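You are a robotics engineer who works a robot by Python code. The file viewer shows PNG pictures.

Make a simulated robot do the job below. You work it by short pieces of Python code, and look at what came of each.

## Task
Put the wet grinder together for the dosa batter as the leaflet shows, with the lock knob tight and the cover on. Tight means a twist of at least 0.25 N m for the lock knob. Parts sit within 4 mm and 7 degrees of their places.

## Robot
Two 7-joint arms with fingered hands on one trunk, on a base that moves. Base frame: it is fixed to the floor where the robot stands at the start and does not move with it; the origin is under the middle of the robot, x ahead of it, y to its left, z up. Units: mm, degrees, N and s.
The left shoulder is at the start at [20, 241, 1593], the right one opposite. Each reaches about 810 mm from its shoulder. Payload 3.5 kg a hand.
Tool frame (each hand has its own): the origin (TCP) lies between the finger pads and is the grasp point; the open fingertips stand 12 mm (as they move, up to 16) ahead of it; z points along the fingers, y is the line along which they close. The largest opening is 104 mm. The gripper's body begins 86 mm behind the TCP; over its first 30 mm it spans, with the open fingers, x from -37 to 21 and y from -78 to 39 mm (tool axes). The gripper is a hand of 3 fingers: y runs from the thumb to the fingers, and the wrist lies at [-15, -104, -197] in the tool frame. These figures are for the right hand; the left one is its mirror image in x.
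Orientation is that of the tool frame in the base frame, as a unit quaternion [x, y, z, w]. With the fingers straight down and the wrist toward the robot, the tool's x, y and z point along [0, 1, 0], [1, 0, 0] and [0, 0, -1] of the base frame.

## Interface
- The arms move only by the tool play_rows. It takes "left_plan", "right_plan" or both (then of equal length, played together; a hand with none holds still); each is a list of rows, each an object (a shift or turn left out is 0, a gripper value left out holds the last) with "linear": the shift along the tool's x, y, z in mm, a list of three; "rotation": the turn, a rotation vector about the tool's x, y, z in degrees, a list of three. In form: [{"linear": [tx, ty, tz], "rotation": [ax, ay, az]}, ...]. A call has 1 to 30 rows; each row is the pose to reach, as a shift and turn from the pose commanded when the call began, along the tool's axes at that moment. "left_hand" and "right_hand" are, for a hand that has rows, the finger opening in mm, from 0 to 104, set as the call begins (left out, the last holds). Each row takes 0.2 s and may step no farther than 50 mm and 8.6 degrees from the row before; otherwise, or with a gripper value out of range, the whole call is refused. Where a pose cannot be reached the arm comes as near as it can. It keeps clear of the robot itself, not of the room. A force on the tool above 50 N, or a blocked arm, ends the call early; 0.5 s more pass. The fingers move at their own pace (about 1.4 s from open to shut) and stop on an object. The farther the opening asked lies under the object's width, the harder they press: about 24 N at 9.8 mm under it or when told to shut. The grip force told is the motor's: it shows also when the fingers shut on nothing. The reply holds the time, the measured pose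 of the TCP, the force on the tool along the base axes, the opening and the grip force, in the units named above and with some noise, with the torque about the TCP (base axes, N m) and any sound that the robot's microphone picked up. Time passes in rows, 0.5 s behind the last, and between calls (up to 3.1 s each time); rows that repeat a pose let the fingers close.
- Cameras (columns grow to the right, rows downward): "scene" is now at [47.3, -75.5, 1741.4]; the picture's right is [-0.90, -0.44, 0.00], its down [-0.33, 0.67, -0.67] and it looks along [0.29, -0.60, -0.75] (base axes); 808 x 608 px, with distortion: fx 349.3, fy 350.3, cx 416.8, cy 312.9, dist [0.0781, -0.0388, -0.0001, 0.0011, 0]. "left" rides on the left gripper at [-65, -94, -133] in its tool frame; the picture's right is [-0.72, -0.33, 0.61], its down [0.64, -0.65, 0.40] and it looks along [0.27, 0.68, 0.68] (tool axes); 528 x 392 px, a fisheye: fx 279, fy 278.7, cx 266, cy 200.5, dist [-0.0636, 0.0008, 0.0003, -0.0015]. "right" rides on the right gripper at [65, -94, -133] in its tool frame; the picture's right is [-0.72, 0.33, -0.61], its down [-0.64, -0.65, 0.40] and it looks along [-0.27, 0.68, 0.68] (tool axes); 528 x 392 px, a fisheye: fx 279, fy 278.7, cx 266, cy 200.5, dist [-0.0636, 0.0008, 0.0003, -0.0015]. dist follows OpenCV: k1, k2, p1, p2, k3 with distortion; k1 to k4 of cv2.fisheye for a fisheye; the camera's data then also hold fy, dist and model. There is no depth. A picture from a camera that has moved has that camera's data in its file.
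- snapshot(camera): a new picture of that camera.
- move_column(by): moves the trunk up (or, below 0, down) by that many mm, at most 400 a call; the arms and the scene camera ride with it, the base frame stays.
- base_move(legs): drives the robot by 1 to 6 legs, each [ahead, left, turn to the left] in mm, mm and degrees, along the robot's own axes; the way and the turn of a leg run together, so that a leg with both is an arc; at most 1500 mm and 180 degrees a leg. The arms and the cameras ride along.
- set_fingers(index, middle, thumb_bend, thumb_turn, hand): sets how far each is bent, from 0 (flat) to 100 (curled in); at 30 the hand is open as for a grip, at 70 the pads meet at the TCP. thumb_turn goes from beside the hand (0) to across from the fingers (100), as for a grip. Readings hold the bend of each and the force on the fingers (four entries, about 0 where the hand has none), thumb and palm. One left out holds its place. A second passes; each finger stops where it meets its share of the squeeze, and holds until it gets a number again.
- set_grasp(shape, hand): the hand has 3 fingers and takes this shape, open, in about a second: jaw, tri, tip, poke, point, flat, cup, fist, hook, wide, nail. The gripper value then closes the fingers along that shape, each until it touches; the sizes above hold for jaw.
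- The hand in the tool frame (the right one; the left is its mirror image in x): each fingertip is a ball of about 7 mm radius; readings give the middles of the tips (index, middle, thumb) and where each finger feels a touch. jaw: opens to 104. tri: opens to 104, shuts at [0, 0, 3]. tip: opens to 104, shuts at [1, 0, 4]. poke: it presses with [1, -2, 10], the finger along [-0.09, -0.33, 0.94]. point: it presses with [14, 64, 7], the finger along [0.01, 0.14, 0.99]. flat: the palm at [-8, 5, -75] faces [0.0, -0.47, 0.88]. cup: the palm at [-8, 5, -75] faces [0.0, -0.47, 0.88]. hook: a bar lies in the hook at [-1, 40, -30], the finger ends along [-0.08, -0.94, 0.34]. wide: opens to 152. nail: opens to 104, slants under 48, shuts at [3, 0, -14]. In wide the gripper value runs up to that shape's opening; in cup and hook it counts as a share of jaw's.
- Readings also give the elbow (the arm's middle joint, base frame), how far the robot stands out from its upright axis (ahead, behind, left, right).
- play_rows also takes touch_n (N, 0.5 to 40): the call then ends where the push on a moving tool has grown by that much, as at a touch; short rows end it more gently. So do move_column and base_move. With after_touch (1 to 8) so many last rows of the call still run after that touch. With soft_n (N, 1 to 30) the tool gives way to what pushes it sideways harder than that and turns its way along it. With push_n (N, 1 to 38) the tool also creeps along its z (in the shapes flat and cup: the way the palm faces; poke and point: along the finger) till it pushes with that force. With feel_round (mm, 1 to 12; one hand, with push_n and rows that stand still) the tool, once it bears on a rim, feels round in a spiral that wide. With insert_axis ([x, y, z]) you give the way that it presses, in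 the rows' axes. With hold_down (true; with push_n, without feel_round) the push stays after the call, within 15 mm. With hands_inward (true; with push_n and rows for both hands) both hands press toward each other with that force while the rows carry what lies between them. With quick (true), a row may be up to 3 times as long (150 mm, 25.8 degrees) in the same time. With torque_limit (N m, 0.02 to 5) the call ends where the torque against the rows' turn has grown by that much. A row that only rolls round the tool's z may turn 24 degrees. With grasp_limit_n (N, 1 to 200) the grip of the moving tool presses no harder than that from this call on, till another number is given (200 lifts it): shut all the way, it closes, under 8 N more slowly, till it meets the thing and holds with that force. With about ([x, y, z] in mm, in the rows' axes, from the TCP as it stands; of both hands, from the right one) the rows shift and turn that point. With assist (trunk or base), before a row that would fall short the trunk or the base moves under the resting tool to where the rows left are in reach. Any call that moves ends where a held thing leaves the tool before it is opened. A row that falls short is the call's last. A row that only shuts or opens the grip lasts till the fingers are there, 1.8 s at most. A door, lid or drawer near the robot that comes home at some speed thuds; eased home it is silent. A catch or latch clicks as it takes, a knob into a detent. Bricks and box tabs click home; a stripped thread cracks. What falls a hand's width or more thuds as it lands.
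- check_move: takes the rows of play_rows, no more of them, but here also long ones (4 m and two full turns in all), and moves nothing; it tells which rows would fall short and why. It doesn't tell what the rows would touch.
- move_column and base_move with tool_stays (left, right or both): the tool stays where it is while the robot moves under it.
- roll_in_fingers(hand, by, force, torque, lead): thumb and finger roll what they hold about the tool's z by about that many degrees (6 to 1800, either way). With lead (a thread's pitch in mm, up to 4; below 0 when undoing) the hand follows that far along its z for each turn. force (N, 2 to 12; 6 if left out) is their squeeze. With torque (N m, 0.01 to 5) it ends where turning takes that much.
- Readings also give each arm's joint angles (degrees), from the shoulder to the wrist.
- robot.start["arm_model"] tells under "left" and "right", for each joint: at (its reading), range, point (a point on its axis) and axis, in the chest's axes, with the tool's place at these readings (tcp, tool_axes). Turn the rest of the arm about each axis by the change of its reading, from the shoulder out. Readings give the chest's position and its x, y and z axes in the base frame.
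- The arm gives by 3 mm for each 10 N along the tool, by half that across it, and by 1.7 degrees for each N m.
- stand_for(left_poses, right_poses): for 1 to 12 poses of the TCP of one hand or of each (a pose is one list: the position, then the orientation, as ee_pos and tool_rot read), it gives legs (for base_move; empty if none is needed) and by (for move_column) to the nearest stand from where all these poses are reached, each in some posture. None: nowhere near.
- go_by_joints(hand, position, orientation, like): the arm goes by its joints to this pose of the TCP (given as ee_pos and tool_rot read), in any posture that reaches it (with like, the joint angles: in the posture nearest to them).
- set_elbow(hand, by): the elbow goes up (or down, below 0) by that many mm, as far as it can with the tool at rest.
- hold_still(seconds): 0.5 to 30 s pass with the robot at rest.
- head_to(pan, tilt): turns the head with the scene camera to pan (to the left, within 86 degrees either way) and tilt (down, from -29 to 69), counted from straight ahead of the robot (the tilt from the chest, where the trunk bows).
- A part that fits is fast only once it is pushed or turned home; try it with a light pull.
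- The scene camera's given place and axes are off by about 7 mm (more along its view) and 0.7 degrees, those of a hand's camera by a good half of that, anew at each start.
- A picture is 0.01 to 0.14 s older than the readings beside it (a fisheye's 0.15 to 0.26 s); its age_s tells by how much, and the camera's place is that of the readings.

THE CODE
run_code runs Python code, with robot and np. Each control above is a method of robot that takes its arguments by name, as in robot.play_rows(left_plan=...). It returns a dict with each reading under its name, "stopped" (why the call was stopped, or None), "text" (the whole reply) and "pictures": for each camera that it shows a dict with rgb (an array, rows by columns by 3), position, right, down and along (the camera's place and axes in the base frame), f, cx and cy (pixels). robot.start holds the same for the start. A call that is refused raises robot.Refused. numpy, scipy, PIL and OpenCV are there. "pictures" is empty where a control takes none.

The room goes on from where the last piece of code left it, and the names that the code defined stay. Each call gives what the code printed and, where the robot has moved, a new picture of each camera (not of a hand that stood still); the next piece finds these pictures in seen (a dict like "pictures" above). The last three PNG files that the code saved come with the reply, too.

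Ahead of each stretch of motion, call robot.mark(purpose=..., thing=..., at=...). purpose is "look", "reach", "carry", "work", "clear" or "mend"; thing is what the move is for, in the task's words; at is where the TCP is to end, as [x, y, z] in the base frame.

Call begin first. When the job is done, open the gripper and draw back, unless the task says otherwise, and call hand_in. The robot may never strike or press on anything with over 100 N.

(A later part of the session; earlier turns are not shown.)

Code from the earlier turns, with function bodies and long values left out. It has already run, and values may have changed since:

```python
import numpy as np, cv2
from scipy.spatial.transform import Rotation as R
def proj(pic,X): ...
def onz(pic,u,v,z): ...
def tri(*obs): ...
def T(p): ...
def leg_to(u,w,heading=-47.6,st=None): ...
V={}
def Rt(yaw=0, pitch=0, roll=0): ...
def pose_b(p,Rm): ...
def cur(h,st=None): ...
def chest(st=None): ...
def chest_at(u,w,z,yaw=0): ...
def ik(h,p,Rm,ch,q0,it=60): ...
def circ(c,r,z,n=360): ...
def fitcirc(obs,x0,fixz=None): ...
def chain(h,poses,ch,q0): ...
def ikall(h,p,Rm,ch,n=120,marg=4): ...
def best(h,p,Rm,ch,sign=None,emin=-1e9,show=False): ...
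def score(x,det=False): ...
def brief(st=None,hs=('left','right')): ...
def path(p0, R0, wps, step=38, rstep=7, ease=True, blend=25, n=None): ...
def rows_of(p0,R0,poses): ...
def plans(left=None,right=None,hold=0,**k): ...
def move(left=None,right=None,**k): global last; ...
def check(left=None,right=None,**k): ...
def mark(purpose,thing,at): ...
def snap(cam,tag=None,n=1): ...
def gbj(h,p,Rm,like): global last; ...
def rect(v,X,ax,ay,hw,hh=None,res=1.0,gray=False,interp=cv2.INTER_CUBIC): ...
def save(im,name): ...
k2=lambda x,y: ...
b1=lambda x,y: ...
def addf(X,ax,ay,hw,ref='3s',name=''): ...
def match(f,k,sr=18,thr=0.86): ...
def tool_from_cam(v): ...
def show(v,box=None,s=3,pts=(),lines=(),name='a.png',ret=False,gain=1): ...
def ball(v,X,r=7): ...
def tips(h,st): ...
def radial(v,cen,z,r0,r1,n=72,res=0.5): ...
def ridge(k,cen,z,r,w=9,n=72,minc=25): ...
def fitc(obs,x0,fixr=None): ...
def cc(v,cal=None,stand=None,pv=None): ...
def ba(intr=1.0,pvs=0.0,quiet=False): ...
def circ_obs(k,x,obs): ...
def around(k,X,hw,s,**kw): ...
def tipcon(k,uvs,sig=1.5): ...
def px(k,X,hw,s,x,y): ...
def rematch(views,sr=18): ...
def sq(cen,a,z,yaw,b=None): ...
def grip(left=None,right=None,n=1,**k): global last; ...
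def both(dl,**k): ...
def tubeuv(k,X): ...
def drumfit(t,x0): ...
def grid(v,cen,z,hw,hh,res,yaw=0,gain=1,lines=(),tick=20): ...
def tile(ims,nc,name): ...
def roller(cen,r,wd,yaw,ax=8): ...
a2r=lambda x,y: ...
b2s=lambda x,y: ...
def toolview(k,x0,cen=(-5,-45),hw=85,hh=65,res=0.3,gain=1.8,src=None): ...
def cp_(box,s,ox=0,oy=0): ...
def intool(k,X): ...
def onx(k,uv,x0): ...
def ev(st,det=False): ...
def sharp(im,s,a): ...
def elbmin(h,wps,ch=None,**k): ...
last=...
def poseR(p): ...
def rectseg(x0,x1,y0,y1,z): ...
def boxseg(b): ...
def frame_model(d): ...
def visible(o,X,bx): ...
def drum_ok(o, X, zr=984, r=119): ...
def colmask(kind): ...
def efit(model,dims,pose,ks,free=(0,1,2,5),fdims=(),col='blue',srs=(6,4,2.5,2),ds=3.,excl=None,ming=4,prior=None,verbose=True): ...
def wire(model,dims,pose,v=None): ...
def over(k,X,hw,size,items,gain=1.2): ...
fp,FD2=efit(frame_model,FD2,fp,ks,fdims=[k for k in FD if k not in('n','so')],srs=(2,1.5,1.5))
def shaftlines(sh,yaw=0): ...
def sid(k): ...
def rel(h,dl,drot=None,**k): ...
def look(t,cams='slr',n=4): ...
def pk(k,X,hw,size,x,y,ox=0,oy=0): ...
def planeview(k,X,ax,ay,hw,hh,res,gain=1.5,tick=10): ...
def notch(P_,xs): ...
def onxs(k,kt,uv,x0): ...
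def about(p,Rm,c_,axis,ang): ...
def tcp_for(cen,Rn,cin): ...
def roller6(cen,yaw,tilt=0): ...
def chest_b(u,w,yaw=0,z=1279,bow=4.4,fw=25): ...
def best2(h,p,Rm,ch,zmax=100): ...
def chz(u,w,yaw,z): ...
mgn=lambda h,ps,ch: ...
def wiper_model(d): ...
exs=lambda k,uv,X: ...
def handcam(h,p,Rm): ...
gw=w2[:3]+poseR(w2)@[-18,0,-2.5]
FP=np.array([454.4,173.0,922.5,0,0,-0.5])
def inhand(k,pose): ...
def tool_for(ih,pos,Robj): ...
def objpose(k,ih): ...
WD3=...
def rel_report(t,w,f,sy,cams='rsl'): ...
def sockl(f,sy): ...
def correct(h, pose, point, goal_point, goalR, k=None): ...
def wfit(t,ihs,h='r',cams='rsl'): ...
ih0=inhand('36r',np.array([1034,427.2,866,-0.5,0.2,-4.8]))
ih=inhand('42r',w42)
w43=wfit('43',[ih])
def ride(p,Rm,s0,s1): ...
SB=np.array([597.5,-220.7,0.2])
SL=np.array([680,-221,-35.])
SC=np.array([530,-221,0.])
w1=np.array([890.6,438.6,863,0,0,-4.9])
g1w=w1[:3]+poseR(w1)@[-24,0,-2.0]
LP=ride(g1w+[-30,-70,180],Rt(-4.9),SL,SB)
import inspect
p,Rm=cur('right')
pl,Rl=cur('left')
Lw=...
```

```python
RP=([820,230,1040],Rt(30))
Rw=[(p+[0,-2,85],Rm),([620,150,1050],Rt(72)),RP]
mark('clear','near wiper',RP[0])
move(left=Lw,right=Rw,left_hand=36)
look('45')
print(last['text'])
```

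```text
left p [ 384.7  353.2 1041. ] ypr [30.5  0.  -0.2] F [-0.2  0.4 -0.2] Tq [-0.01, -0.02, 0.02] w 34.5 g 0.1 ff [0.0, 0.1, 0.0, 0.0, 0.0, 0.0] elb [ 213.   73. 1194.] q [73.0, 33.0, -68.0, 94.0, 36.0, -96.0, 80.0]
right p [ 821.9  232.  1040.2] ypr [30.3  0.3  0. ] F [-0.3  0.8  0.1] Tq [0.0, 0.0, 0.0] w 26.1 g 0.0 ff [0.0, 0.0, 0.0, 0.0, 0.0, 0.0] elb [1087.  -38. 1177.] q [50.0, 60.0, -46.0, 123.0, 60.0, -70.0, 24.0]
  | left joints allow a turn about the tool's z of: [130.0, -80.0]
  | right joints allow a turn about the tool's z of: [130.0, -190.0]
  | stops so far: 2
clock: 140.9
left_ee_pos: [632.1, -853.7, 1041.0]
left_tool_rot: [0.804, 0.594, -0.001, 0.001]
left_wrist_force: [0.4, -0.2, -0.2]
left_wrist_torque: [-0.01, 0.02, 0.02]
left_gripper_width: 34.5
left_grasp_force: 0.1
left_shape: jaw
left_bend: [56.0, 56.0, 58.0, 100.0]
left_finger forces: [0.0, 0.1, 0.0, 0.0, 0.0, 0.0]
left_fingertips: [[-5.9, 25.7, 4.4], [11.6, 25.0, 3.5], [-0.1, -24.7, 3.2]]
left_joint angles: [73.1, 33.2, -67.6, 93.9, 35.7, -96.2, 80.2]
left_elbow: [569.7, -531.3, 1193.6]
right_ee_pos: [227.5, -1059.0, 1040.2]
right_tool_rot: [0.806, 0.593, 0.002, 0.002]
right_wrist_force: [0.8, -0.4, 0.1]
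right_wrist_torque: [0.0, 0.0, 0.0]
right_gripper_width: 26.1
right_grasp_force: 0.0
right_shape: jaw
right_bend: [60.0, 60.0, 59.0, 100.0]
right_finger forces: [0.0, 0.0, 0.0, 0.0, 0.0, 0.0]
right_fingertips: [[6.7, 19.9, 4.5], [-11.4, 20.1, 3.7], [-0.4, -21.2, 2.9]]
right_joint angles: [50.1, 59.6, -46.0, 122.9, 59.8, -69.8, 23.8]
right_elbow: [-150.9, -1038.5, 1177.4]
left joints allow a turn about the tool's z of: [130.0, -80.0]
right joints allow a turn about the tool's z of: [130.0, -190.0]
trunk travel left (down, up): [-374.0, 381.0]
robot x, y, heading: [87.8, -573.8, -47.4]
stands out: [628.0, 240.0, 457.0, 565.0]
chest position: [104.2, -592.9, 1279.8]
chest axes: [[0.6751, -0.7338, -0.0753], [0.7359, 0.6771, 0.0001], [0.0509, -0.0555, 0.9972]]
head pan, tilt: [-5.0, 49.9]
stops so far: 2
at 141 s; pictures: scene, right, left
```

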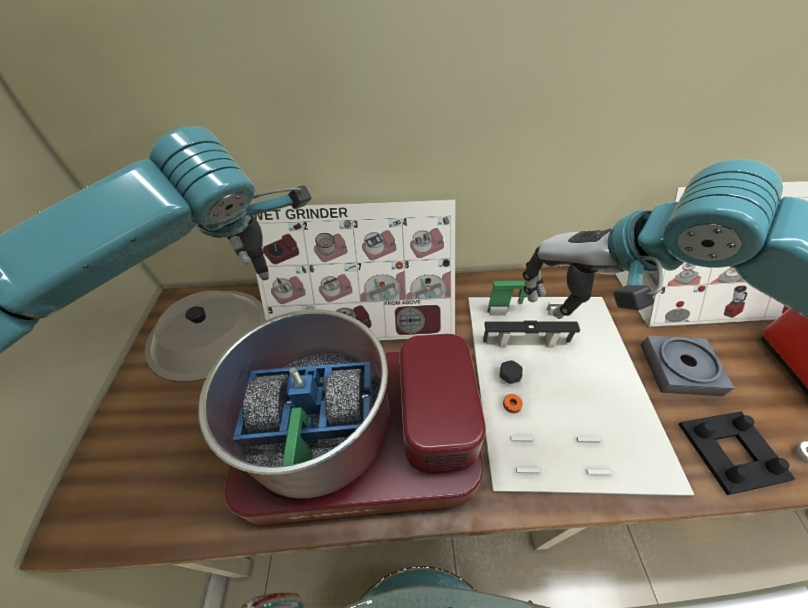

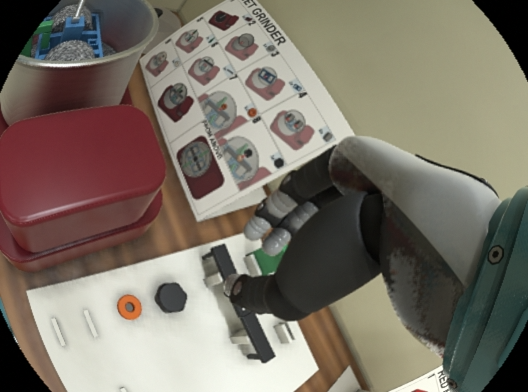

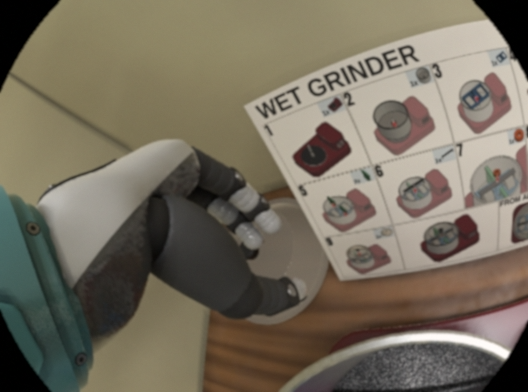

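```python
f45,_=efit(frame_model,FD2,FP,['45s','45r'],free=(0,1,5),srs=(4,2,1.5))
w45,_=efit(wiper_model,WD3,w43,['45s','45r'],col='green',free=(0,1,2,5),srs=(4,2,1.5),ds=1.5)
w1b,_=efit(wiper_model,WD3,w1,['45s'],col='green',free=(0,1,5),srs=(4,2,1.5),ds=1.5)
lg=leg_to(680,-221,heading=-47.6-35);print(lg)
mark('reach','far wiper',[836.7,370.7,1041])
last=robot.base_move(legs=[lg]);brief()
print(last['robot x, y, heading'],last['stopped'],chest())
```

```text
pose [454.47, 172.19, 922.5, 0.0, 0.0, -0.48] {'45s': (461, 0.23), '45r': (199, 0.61)} {}
pose [453.63, 134.76, 962.21, 1.66, -1.36, 89.86] {'45s': (252, 0.39), '45r': (185, 0.32)} {}
pose [890.53, 439.17, 863.0, 0.0, 0.0, -4.67] {'45s': (389, 0.18)} {}
[24.48744917866458, -79.7618752811927, -35.2]
left p [ 839.1  369.6 1041.3] ypr [-5.   0.1 -0.1] F [-0.6  0.1  0.4] Tq [-0.03, -0.0, -0.01] w 34.5 g 0.0 ff [0.0, 0.0, 0.0, 0.1, 0.0, 0.0] elb [ 537.  243. 1194.] q [73.0, 33.0, -68.0, 94.0, 36.0, -96.0, 80.0]
right p [1124.9   19.1 1039.6] ypr [-5.1  0.3  0. ] F [-0.3 -0.5  0.4] Tq [0.0, -0.01, -0.02] w 26.1 g 0.1 ff [0.0, 0.1, 0.0, 0.0, 0.1, 0.1] elb [1187. -356. 1177.] q [50.0, 60.0, -46.0, 123.0, 60.0, -70.0, 24.0]
  | stops so far: 2
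[26.1, -625.2, -82.7] None (array([ 696.9, -200. , 1281.3]), array([[ 0.6, -0.8,  0. ],
       [ 0.8,  0.6,  0.1],
       [-0.1,  0. ,  1. ]]))
at 143 s; pictures: scene, right, left
```

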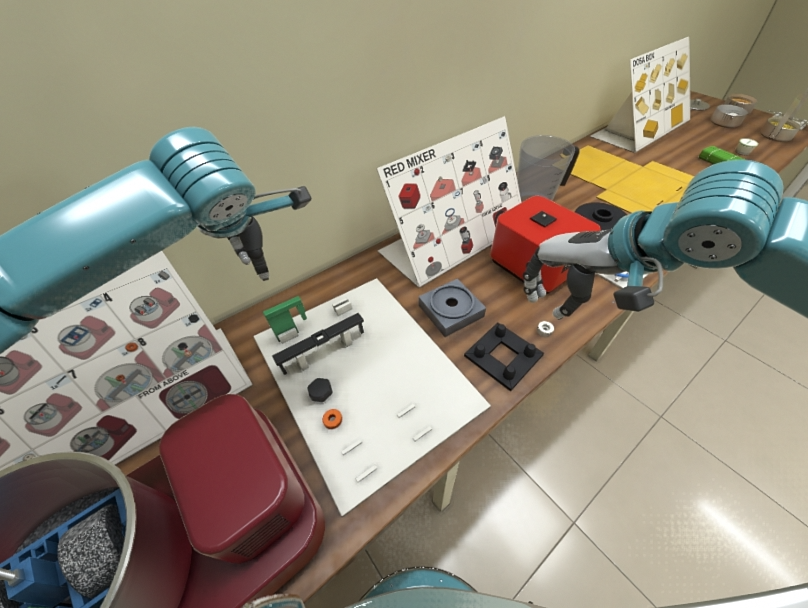

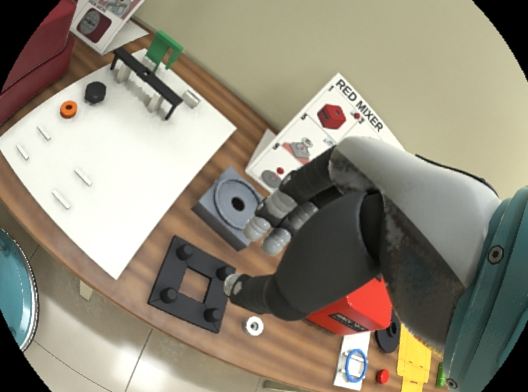

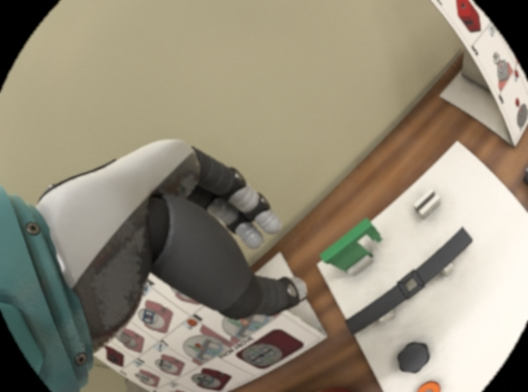

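```python
look('46')
w46,_=efit(wiper_model,WD3,w1,['46s','46l','46r'],col='green',free=(0,1,2,5),srs=(6,4,2,1.5),ds=1.5)
for k in ['46s','46l','46r']: efit(wiper_model,WD3,w46,[k],col='green',free=(0,1),srs=(3,2,1.5),ds=1.5)
tile([over(k,w46[:3]+[-30,0,-45],45,450,[(wiper_model,WD3,w46)]) for k in ['46s','46l','46r']],3,'a.png')
print(gw, ih0[0], ih[0])
```

```text
pose [890.81, 438.81, 864.62, 0.0, 0.0, -5.22] {'46s': (429, 0.28), '46l': (289, 0.29), '46r': (424, 0.28)} {}
pose [890.39, 438.08, 864.62, 0.0, 0.0, -5.22] {'46s': (427, 0.24)} {}
pose [891.51, 438.73, 864.62, 0.0, 0.0, -5.22] {'46l': (283, 0.23)} {}
pose [890.3, 440.18, 864.62, 0.0, 0.0, -5.22] {'46r': (434, 0.2)} {}
[1013.1  428.1  860. ] [-20.    0.1  -5.4] [-17.9  -2.1  -7.3]
at 143 s; pictures: a.png
```

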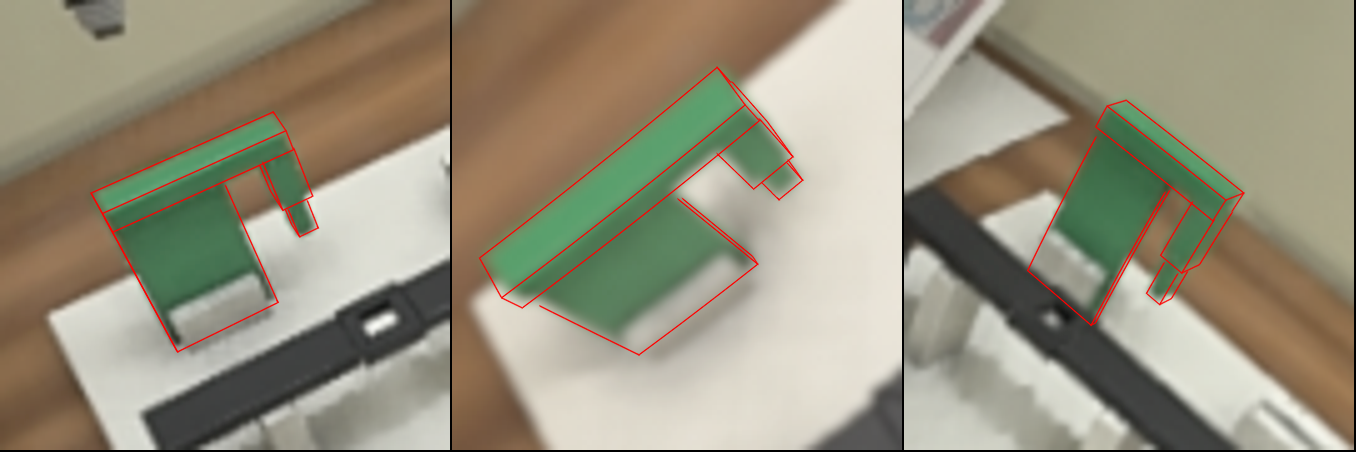

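```python
g=w46[:3]+poseR(w46)@[-24,0,-3.0]+[0.3,0,0];Rg=Rt(-5.1)
print(g)
check(left=[(g+[0,0,55],Rg),(g,Rg)])
mark('reach','far wiper',g)
move(left=[(g+[0,0,55],Rg),(g,Rg)],step=34)
look('47','ls')
print(tool_from_cam(V['47l'])[0])
w47,_=efit(wiper_model,WD3,w46,['47s','47l'],col='green',free=(0,1,2,5),srs=(4,2,1.5),ds=1.5)
print(inhand('47l',w47)[0])
tile([over(k,w46[:3]+[-30,0,-30],hw,600,[(wiper_model,WD3,w47)]) for k,hw in [('47s',50),('47l',100)]],2,'a.png')
```

```text
[867.2 441.  861.6]
7 rows: every row is in reach
left fingertips at the last pose, as now bent (base frame): [[346.0, -1268.0, 858.0], [359.0, -1257.0, 857.0], [320.0, -1224.0, 859.0]]
left p [866.  441.2 861.7] ypr [-5.  -0.1 -0.2] F [-0.7 -0.8 -0.6] Tq [-0.01, -0.01, -0.03] w 34.4 g 0.0 ff [0.1, 0.0, 0.0, 0.0, 0.0, 0.0] elb [ 611.  200. 1136.] q [64.0, 17.0, -73.0, 48.0, 27.0, -61.0, 74.0]
  | left joints allow a turn about the tool's z of: [50.0, -20.0]
  | stops so far: 2
[865.1 441.4 862. ]
pose [889.52, 436.1, 867.07, 0.0, 0.0, -4.68] {'47s': (372, 0.39), '47l': (158, 0.47)} {}
[-24.8  -3.2  -4.9]
at 145 s; pictures: scene, left, a.png
```

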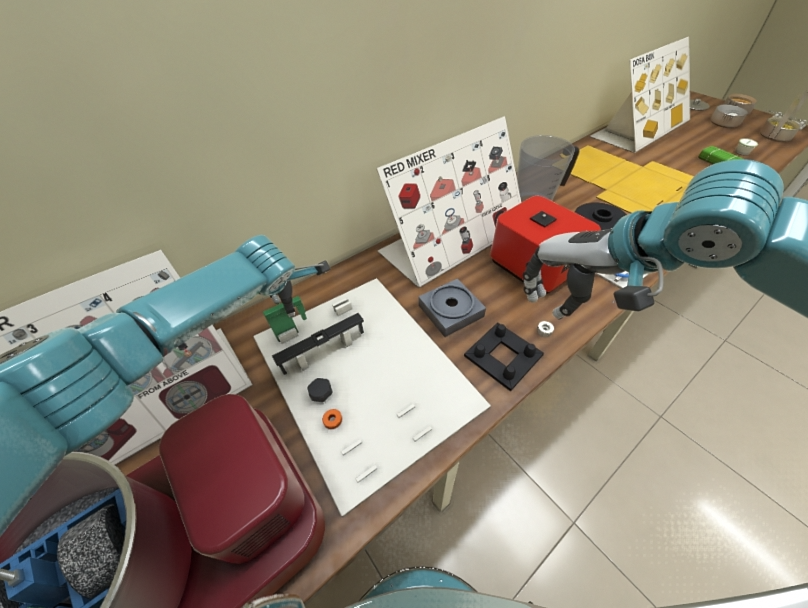

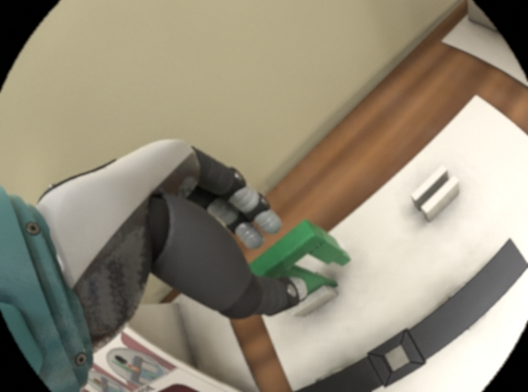

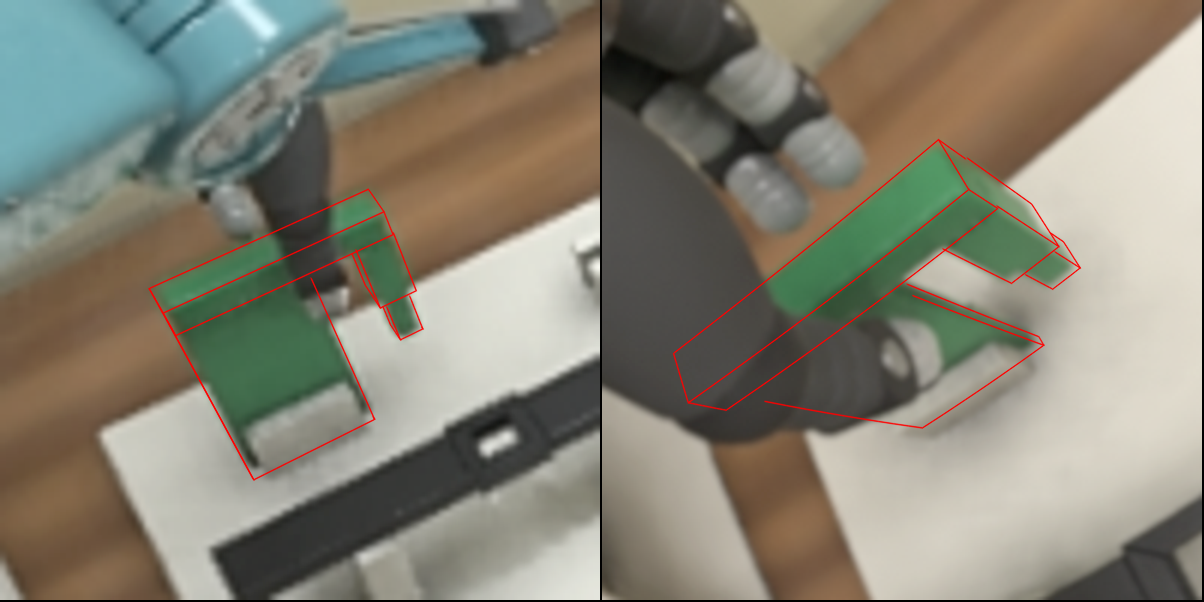

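```python
for z_ in (863,864.6,866):
    w_=w46.copy();w_[2]=z_
    a_,_=efit(wiper_model,WD3,w_,['47l'],col='green',free=(0,1,5),srs=(4,2,1.5),ds=1.5);print(inhand('47l',a_)[0])
a_,_=efit(wiper_model,WD3,w46,['47l','46l'],col='green',free=(0,1,2,5),srs=(4,2,1.5),ds=1.5);print(inhand('47l',a_)[0])
a_,_=efit(wiper_model,WD3,w46,['47l','46l','46r','46s','35r','31r'],col='green',free=(0,1,2,5),srs=(4,2,1.5),ds=1.5);print(inhand('47l',a_)[0])
a_,_=efit(wiper_model,WD3,w46,['47l'],col='green',free=(0,1,2,5),srs=(4,2,1.5),ds=1.5);print(inhand('47l',a_)[0])
print(last['left_fingertips'])
```

```text
pose [887.98, 439.39, 863.0, 0.0, 0.0, -4.71] {'47l': (174, 0.27)} {}
[-23.   -0.1  -0.8]
pose [888.31, 438.41, 864.6, 0.0, 0.0, -4.14] {'47l': (180, 0.36)} {}
[-23.4  -1.   -2.4]
pose [888.52, 437.61, 866.0, 0.0, 0.0, -3.7] {'47l': (184, 0.47)} {}
[-23.7  -1.8  -3.8]
pose [891.04, 441.3, 859.58, 0.0, 0.0, -5.35] {'47l': (102, 0.19), '46l': (292, 0.23)} {}
[-25.9   2.1   2.6]
pose [890.94, 438.24, 864.25, 0.0, 0.0, -4.99] {'47l': (103, 0.4), '46l': (281, 0.5), '46r': (415, 0.48), '46s': (428, 0.2), '35r': (393, 0.46), '31r': (330, 0.42)} {}
[-26.   -1.   -2.1]
pose [887.57, 440.62, 861.07, 0.0, 0.0, -5.17] {'47l': (173, 0.23)} {}
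[-22.5   1.1   1.1]
[[-5.9, 25.7, 4.4], [11.6, 25.0, 3.5], [-0.1, -24.7, 3.2]]
at 145 s; pictures: none, as the robot has not moved
```

```python
rel('left',[[0.5,0,-1.5]],n=1,hold=3,left_hand=6.5)
print(last['left_fingertips'])
look('48','ls')
w48,_=efit(wiper_model,WD3,w46,['48s','48l'],col='green',free=(0,1,3,4,5),srs=(4,2,1.5),ds=1.5)
ihL=inhand('48l',w48);print(ihL[0])
tile([over(k,w46[:3]+[-30,0,-30],hw,600,[(wiper_model,WD3,w48)]) for k,hw in [('48s',50),('48l',100)]],2,'a.png')
```

```text
left p [868.2 441.3 859.7] ypr [-5.   0.1 -0.1] F [-0.4 -0.2 -0.6] Tq [0.06, 0.02, -0.04] w 9.7 g 9.6 ff [5.4, 3.8, 0.0, 0.0, 9.3, 0.0] elb [ 616.  200. 1137.] q [64.0, 16.0, -73.0, 47.0, 27.0, -61.0, 74.0]
  | left_mean force: [-0.03, 0.0, -0.16]
  | left_touch: [[-6.0, 7.0, 3.7], [11.1, 6.7, 3.9], [0.2, -7.0, 3.6]]
  | right_mean force: [0.08, 0.04, 0.34]
  | left joints allow a turn about the tool's z of: [50.0, -20.0]
  | stops so far: 2
[[-6.3, 12.4, 4.0], [11.5, 11.6, 3.5], [-0.5, -12.1, 2.5]]
pose [890.07, 441.61, 864.62, -2.76, -0.24, -5.09] {'48s': (379, 0.31), '48l': (204, 0.23)} {}
[-21.7   2.5  -4.5]
at 146 s; pictures: scene, left, a.png
```

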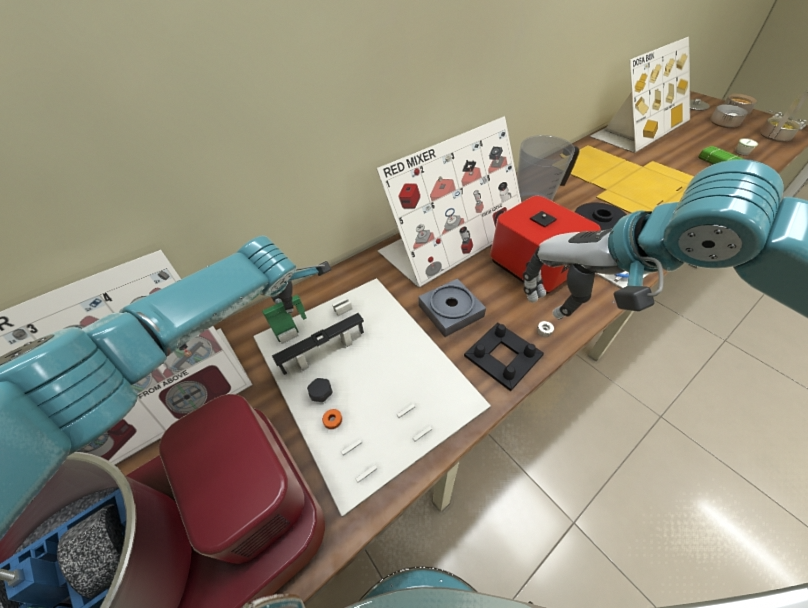

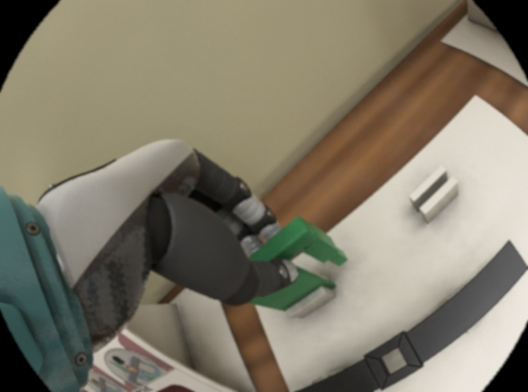

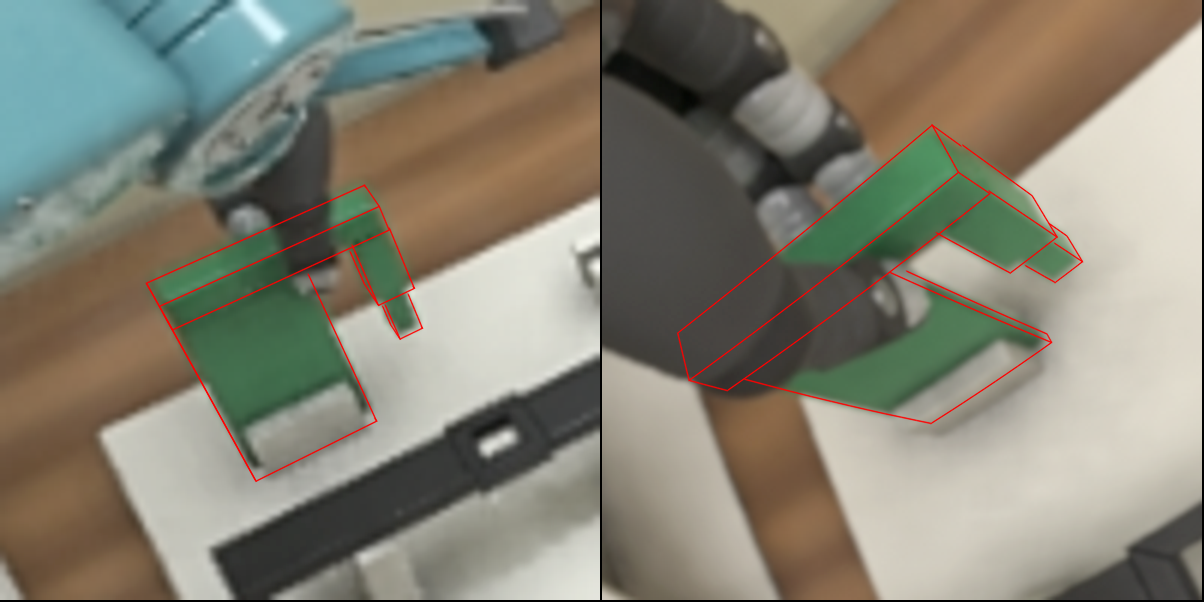

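```python
def stand_now():
    x,y,h=last['robot x, y, heading'];q=T([x,y,0]);return np.array([q[0],q[1],h+47.6])
SLn=stand_now();print(SLn)
p,Rm=cur('left')
HF=ride([454.6,238,1120],Rt(-90.5),SC,SLn);print(HF[0],R.from_matrix(HF[1]@Rt(0).T).as_euler('ZYX',degrees=True))
Lw=[(p+[0,0,60],Rm),([872,385,1030],Rt(-35)),HF]
check(left=Lw)
print(best2('left',*HF,chest()))
print(best2('left',np.array([454.6,238,1120]),Rt(-90.5),chest_b(*SC)),best2('left',np.array([454.6,238,960]),Rt(-90.5),chest_b(*SC)))
for f in np.linspace(0,1,6):
    s=SLn+(SC-SLn)*f; print(s, ride(*HF,SLn,s)[0], ride(*cur('right'),SLn,s)[0])
```

```text
[ 678.2 -224.2  -35.1]
[ 880.4  194.6 1120. ] [-125.6    0.     0. ]
21 rows: every row is in reach
left fingertips at the last pose, as now bent (base frame): [[147.0, -1066.0, 1117.0], [149.0, -1083.0, 1117.0], [172.0, -1070.0, 1118.0]]
(array([ 93.,  37., -81.,  96., 110., -67., -35.]), array([ 527.,  257., 1278.]), 48)
(array([ 96.,  37., -85.,  95., 113., -65., -36.]), array([ 131.,   82., 1287.]), 49) (array([ 69.,  34., -76.,  90.,  94., -61., -44.]), array([ 143.,   67., 1171.]), 54)
[ 678.2 -224.2  -35.1] [ 880.4  194.6 1120. ] [1124.7   19.1 1039.8]
[ 648.5 -223.6  -28.1] [ 798.1  216.9 1120. ] [1061.9   72.5 1039.8]
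[ 618.9 -222.9  -21.1] [ 713.5  232.5 1120. ] [ 993.   121.5 1039.8]
[ 589.3 -222.3  -14. ] [ 627.5  241.3 1120. ] [ 918.5  165.3 1039.8]
[ 559.6 -221.6   -7. ] [ 540.9  243.1 1120. ] [ 839.   203.3 1039.8]
[ 530. -221.    0.] [ 454.6  238.  1120. ] [ 755.4  234.9 1039.8]
at 146 s; pictures: scene
```

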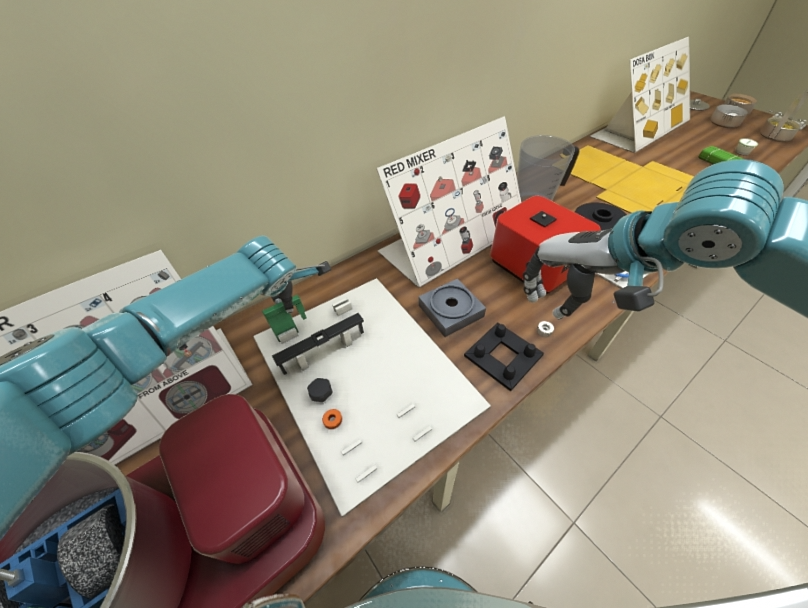

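```python
HF=(HF[0]-[0,0,8],HF[1])
Lw=[(p+[0,0,60],Rm),([872,385,1025],Rt(-35)),HF]
mark('carry','far wiper',HF[0])
move(left=Lw,step=32,rstep=6.5)
look('49')
w49=wfit('49',[ihL],'l','lsr');ihL2=inhand('49l',w49);print(ihL2[0])
tile([over(k,w49[:3]+poseR(w49)@[-30,0,-40],hw,450,[(wiper_model,WD3,w49)]) for k,hw in [('49s',90),('49l',110),('49r',80)]],3,'a.png')
```

```text
left p [ 880.6  195.6 1113.4] ypr [-125.7   -0.1    0.1] F [0.8 0.3 0.2] Tq [-0.01, 0.02, -0.03] w 10.1 g 8.5 ff [4.2, 3.2, 0.1, 0.0, 7.4, 0.1] elb [ 539.  253. 1227.] q [79.0, 34.0, -63.0, 96.0, 99.0, -78.0, -32.0]
  | left_touch: [[-5.5, 7.2, 3.1], [11.4, 7.3, 2.8], [0.1, -7.3, 2.6]]
  | left joints allow a turn about the tool's z of: [130.0, -220.0]
  | stops so far: 2
pose [867.62, 175.38, 1118.63, -5.44, 1.95, -123.33] {'49l': (90, 0.29), '49s': (328, 0.36), '49r': (35, 0.24)} {}
[-22.5   1.6  -5.6]
at 151 s; pictures: scene, left, a.png
```

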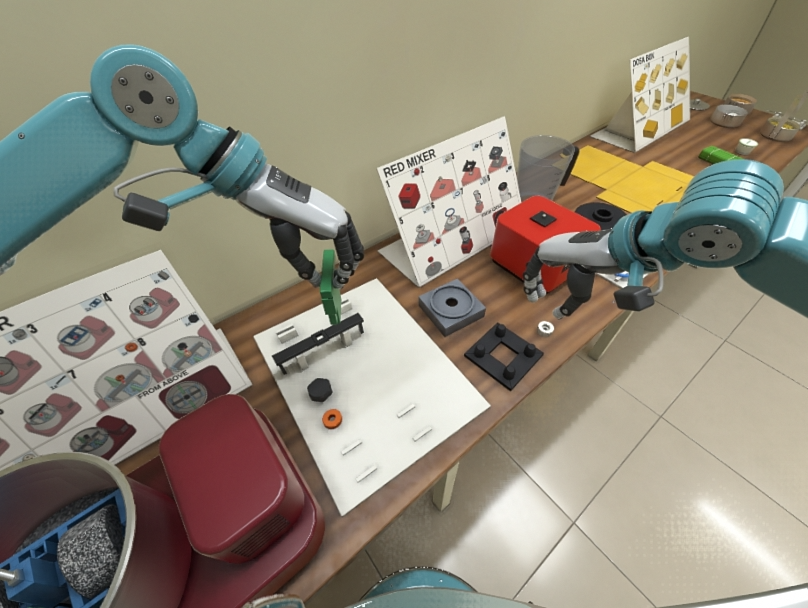

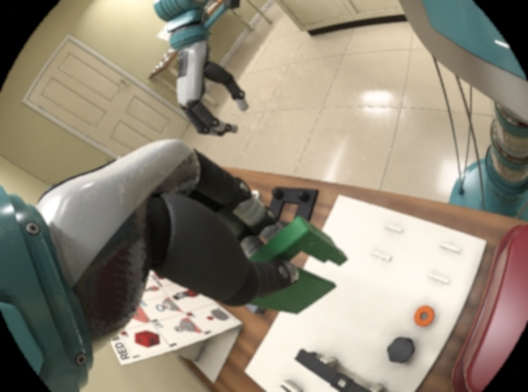

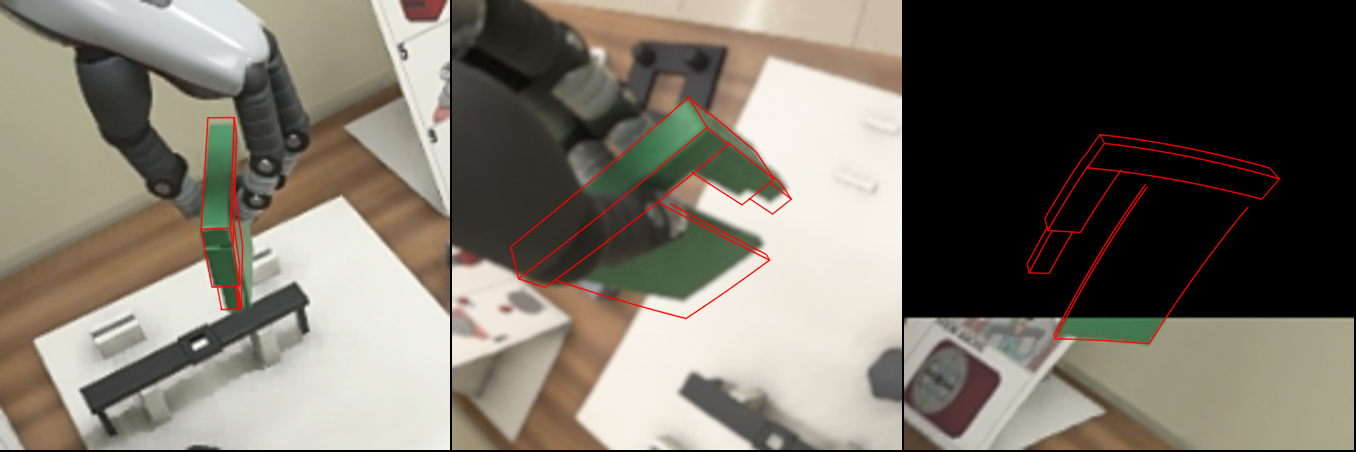

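```python
ihN=(np.array([-23,0,-4.]),Rt(0).T)
w49=wfit('49',[ihN],'l','ls');ihL2=inhand('49l',w49);print(ihL2[0])
tile([over(k,w49[:3]+poseR(w49)@[-30,0,-40],hw,600,[(wiper_model,WD3,w49)]) for k,hw in [('49s',60),('49l',90)]],2,'a.png')
```

```text
pose [867.26, 175.6, 1118.95, -3.73, 1.22, -123.76] {'49l': (87, 0.32), '49s': (336, 0.34)} {}
[-22.6   1.1  -5.9]
at 151 s; pictures: a.png
```

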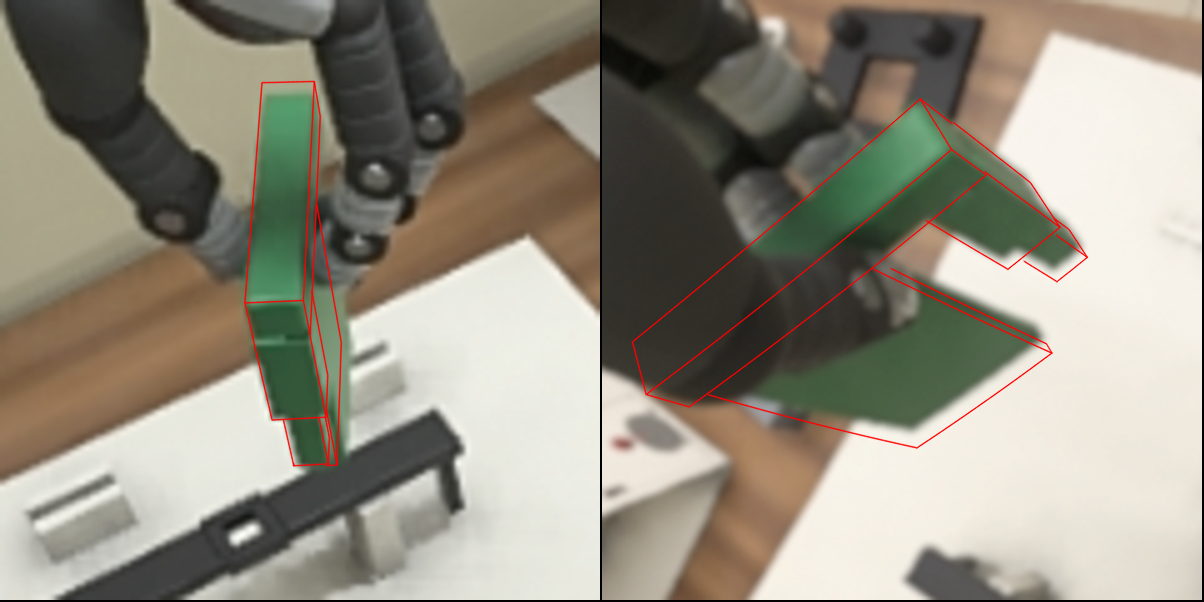

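```python
def silh(k,model,dims,pose,sc=3):
    v=cc(k);H,W=v['rgb'].shape[:2];m=np.zeros((H*sc,W*sc),np.uint8)
    for b in model(dims)[1]:
        pts=np.concatenate([np.linspace(a,b_,6) for a,b_ in boxseg(b)])@poseR(pose).T+pose[:3]
        q=(proj(v,pts)+.5)*sc-.5
        cv2.fillConvexPoly(m,cv2.convexHull(np.round(q*8).astype(np.int32)),1,8,3)
    return cv2.resize(m.astype(np.float32),(W,H),interpolation=cv2.INTER_AREA)
def gsc(ks,pose):
    s=0
    for k in ks:
        c=cc(k)['rgb'].astype(float);gm=((c[...,1]>c[...,0]*1.18+3)&(c[...,1]>c[...,2]*1.08));m=silh(k,wiper_model,WD3,pose)
        near=cv2.dilate((m>0).astype(np.uint8),np.ones((25,25)))>0
        bright=c.min(-1)>150
        s+=(gm*near*(1-m)).sum()+(bright*m).sum()
    return s
def wmulti(t,h,cams,ih_,ds=((0,0),(3,0),(-3,0),(0,-3),(3,-3),(-3,-3),(0,3),(3,3),(0,-6),(3,-6))):
    out=[]
    for dr,dp_ in ds:
        w_=objpose(t+h,ih_);w_[3]+=dr;w_[4]+=dp_
        a_,_=efit(wiper_model,WD3,w_,[t+c for c in cams],col='green',free=(0,1,2,3,4,5),srs=(5,3,2,1.5),ds=1.5,verbose=False)
        out.append((gsc([t+c for c in cams],a_),a_))
    out.sort(key=lambda x:x[0])
    for s_,a_ in out[:4]: print(round(s_),a_.round(1))
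    return out[0][1]
w49=wmulti('49','l','ls',ihN);ihL2=inhand('49l',w49);print(ihL2[0])
tile([over(k,w49[:3]+poseR(w49)@[-30,0,-40],hw,600,[(wiper_model,WD3,w49)]) for k,hw in [('49s',60),('49l',90)]],2,'a.png')
```

```text
318 [ 866.9  175.6 1118.9   -2.7    1.6 -124.4]
389 [ 867.   175.6 1118.9   -3.1    1.3 -124.1]
392 [ 867.   175.6 1118.9   -3.1    1.3 -124.1]
409 [ 867.1  175.6 1119.    -3.3    1.2 -124. ]
[-22.8   0.8  -5.9]
at 151 s; pictures: a.png
```

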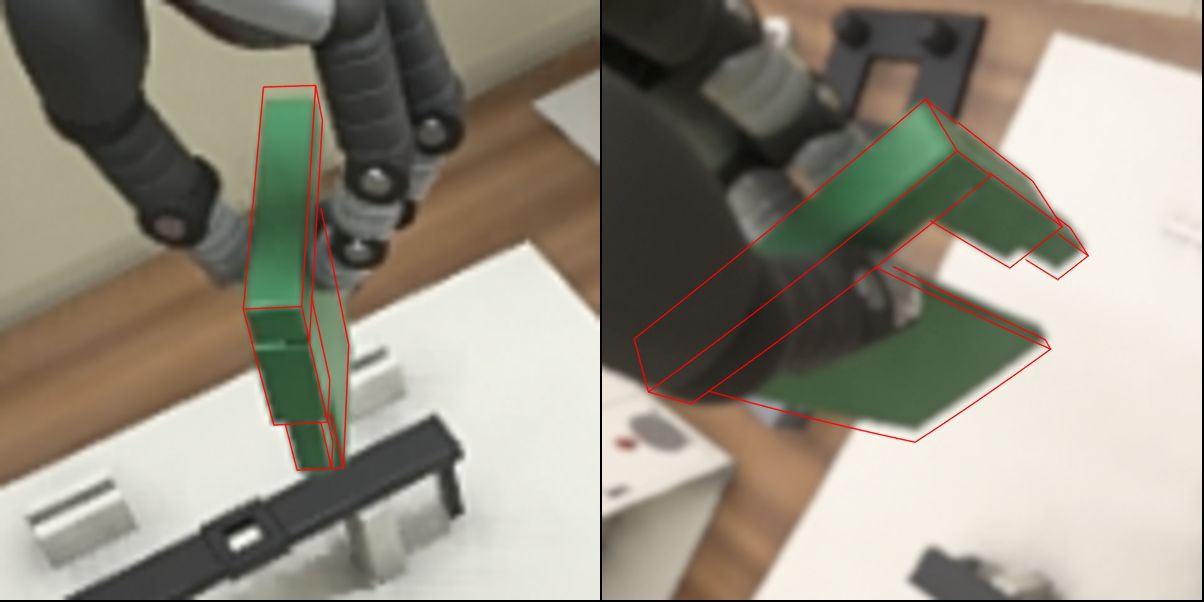

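```python
print(V['49l']['rgb'][290,290],V['49l']['rgb'][250,330])
def colmask(kind):
    def f(c):
        r_,g_,b_=c[...,0],c[...,1],c[...,2]
        return {'blue':(b_>r_*1.35+6),'green':(g_>r_*1.15+3)&(g_>b_*1.1),'any':r_>-1,'orange':(r_>g_*1.4)&(g_>b_*1.3),'dark':(c.max(-1)<85)&(np.ptp(c,axis=-1)<16),'dark2':(c.max(-1)<110)&(np.ptp(c,axis=-1)<20)}[kind]
    return f
w49=wmulti('49','l','ls',ihN);ihL2=inhand('49l',w49);print(ihL2[0])
efit(wiper_model,WD3,w49,['49l'],col='green',free=(0,1,2,3,4,5),srs=(3,2,1.5),ds=1.5)
tile([over(k,w49[:3]+poseR(w49)@[-30,0,-40],hw,600,[(wiper_model,WD3,w49)]) for k,hw in [('49s',60),('49l',90)]],2,'a.png')
```

```text
[52 74 48] [53 76 51]
141 [ 866.1  175.4 1119.4   -0.7    2.9 -125.9]
243 [ 866.9  176.  1119.8   -1.9   -0.4 -124.6]
244 [ 867.   176.2 1120.4   -1.9   -0.8 -124.6]
248 [ 867.   176.2 1120.2   -1.9   -0.8 -124.6]
[-23.4   0.4  -6.4]
pose [874.28, 173.67, 1109.88, -2.71, 2.79, -123.36] {'49l': (198, 0.33)} {}
at 151 s; pictures: a.png
```

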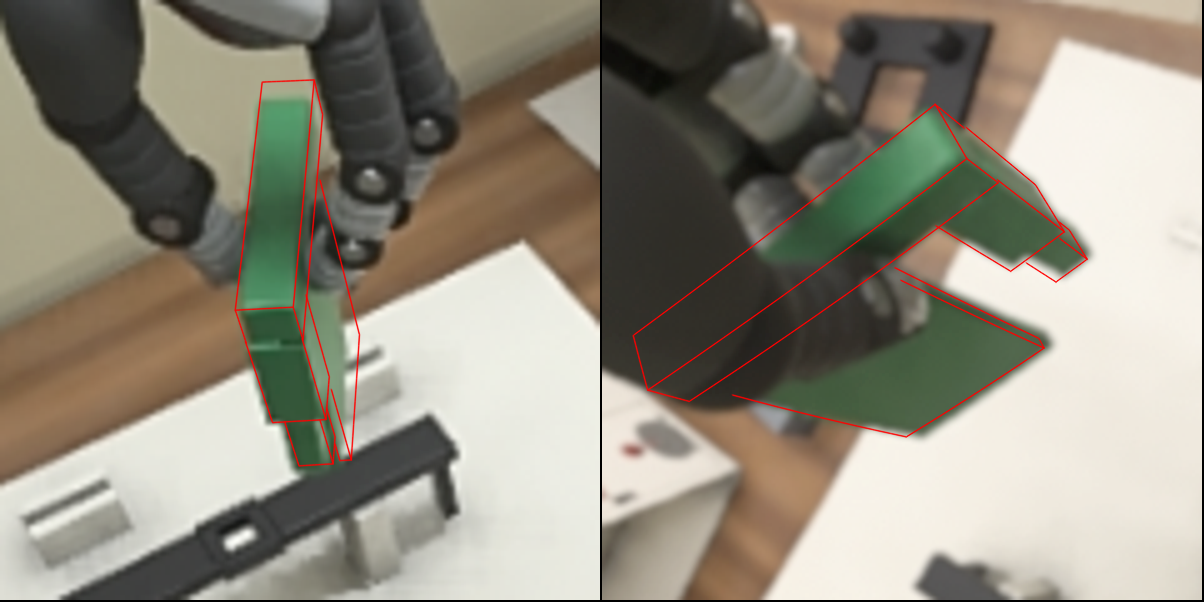

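```python
def wmulti(t,h,cams,ih_,rs=(-3,0,3),ps=(-8,-5,-2,1),zs=(0,),show_n=4):
    out=[]
    for dr in rs:
      for dp_ in ps:
       for dz_ in zs:
        w_=objpose(t+h,ih_);c0_=w_[:3]+poseR(w_)@[-23,0,-7];w_[3]+=dr;w_[4]+=dp_;w_[:3]=c0_-poseR(w_)@[-23,0,-7]+[0,0,dz_]
        a_,_=efit(wiper_model,WD3,w_,[t+c for c in cams],col='green',free=(0,1,2,3,4,5),srs=(4,3,2,1.5),ds=1.5,verbose=False)
        out.append((gsc([t+c for c in cams],a_),a_))
    out.sort(key=lambda x:x[0])
    for s_,a_ in out[:show_n]: print(round(s_),a_.round(1))
    return out[0][1]
w49=wmulti('49','l','ls',ihN,zs=(0,-3));ihL2=inhand('49l',w49);print(ihL2[0])
efit(wiper_model,WD3,w49,['49l','49s'],col='green',free=(0,1,2,3,4,5),srs=(2,1.5),ds=1.5)
tile([over(k,w49[:3]+poseR(w49)@[-30,0,-40],hw,600,[(wiper_model,WD3,w49)]) for k,hw in [('49s',60),('49l',90)]],2,'a.png')
```

```text
220 [ 866.5  175.7 1119.3   -1.5    0.2 -124.8]
226 [ 866.8  175.9 1119.8   -1.8   -0.3 -124.7]
243 [ 867.1  176.2 1120.3   -1.9   -0.8 -124.6]
244 [ 866.7  175.8 1119.6   -2.    -0.1 -124.6]
[-22.9   0.5  -6.3]
pose [866.87, 175.96, 1119.76, -1.95, -0.43, -124.63] {'49l': (136, 0.42), '49s': (376, 0.34)} {}
at 151 s; pictures: a.png
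```

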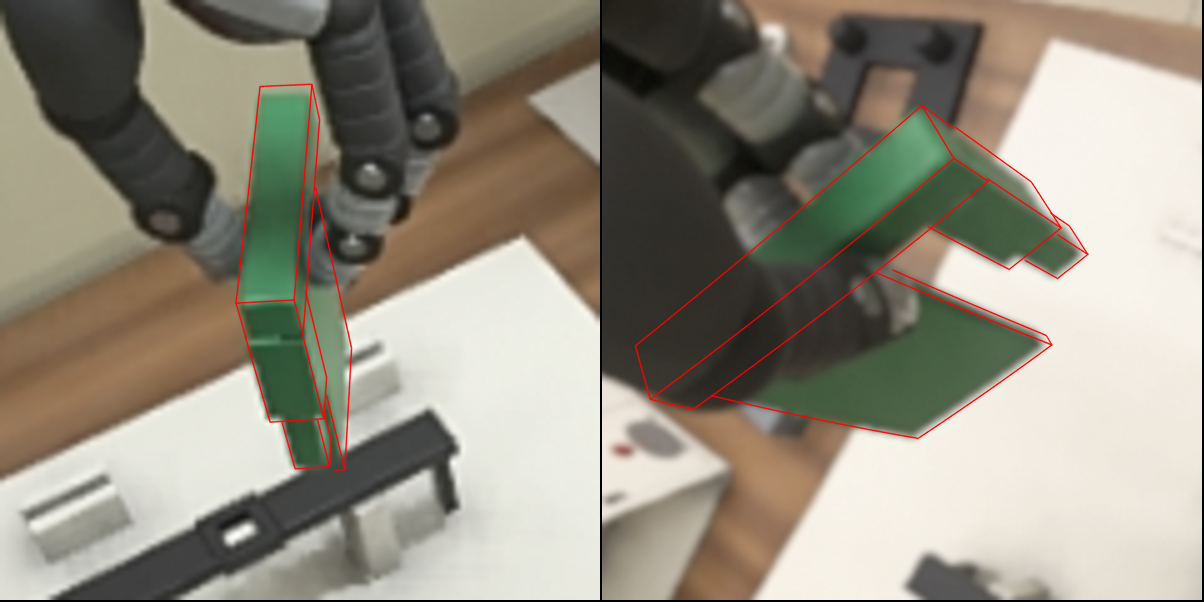

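```python
lg=leg_to(530,-221,heading=-47.6);print(lg)
mark('carry','far wiper',[454.6,238,1112])
last=robot.base_move(legs=[lg]);brief()
print(stand_now(),last['stopped'],chest())
look('50')
```

```text
[-42.24846394636455, 144.49556115769332, 35.1]
left p [ 453.3  236.1 1113.1] ypr [-90.5   0.1   0. ] F [ 0.6 -1.3 -0.5] Tq [-0.01, -0.01, 0.01] w 9.6 g 7.9 ff [4.6, 3.3, 0.1, 0.0, 7.8, 0.0] elb [ 145.   85. 1224.] q [79.0, 34.0, -63.0, 96.0, 99.0, -78.0, -32.0]
right p [ 754.5  233.  1040.5] ypr [30.2  0.1 -0.2] F [-0.7 -0.2  0. ] Tq [0.05, -0.02, -0.03] w 26.1 g 0.0 ff [0.0, 0.1, 0.0, 0.0, 0.0, 0.1] elb [1022.  -35. 1175.] q [50.0, 60.0, -46.0, 123.0, 60.0, -70.0, 24.0]
  | left_touch: [[-6.0, 7.5, 3.5], [10.9, 7.4, 3.8], [0.4, -7.5, 3.1]]
  | stops so far: 2
[ 535.5 -219.7    0.3] None (array([ 530.9, -193.2, 1280.2]), array([[-0. , -1. , -0. ],
       [ 1. , -0. ,  0.1],
       [-0.1, -0. ,  1. ]]))
at 153 s; pictures: scene, right, left
```

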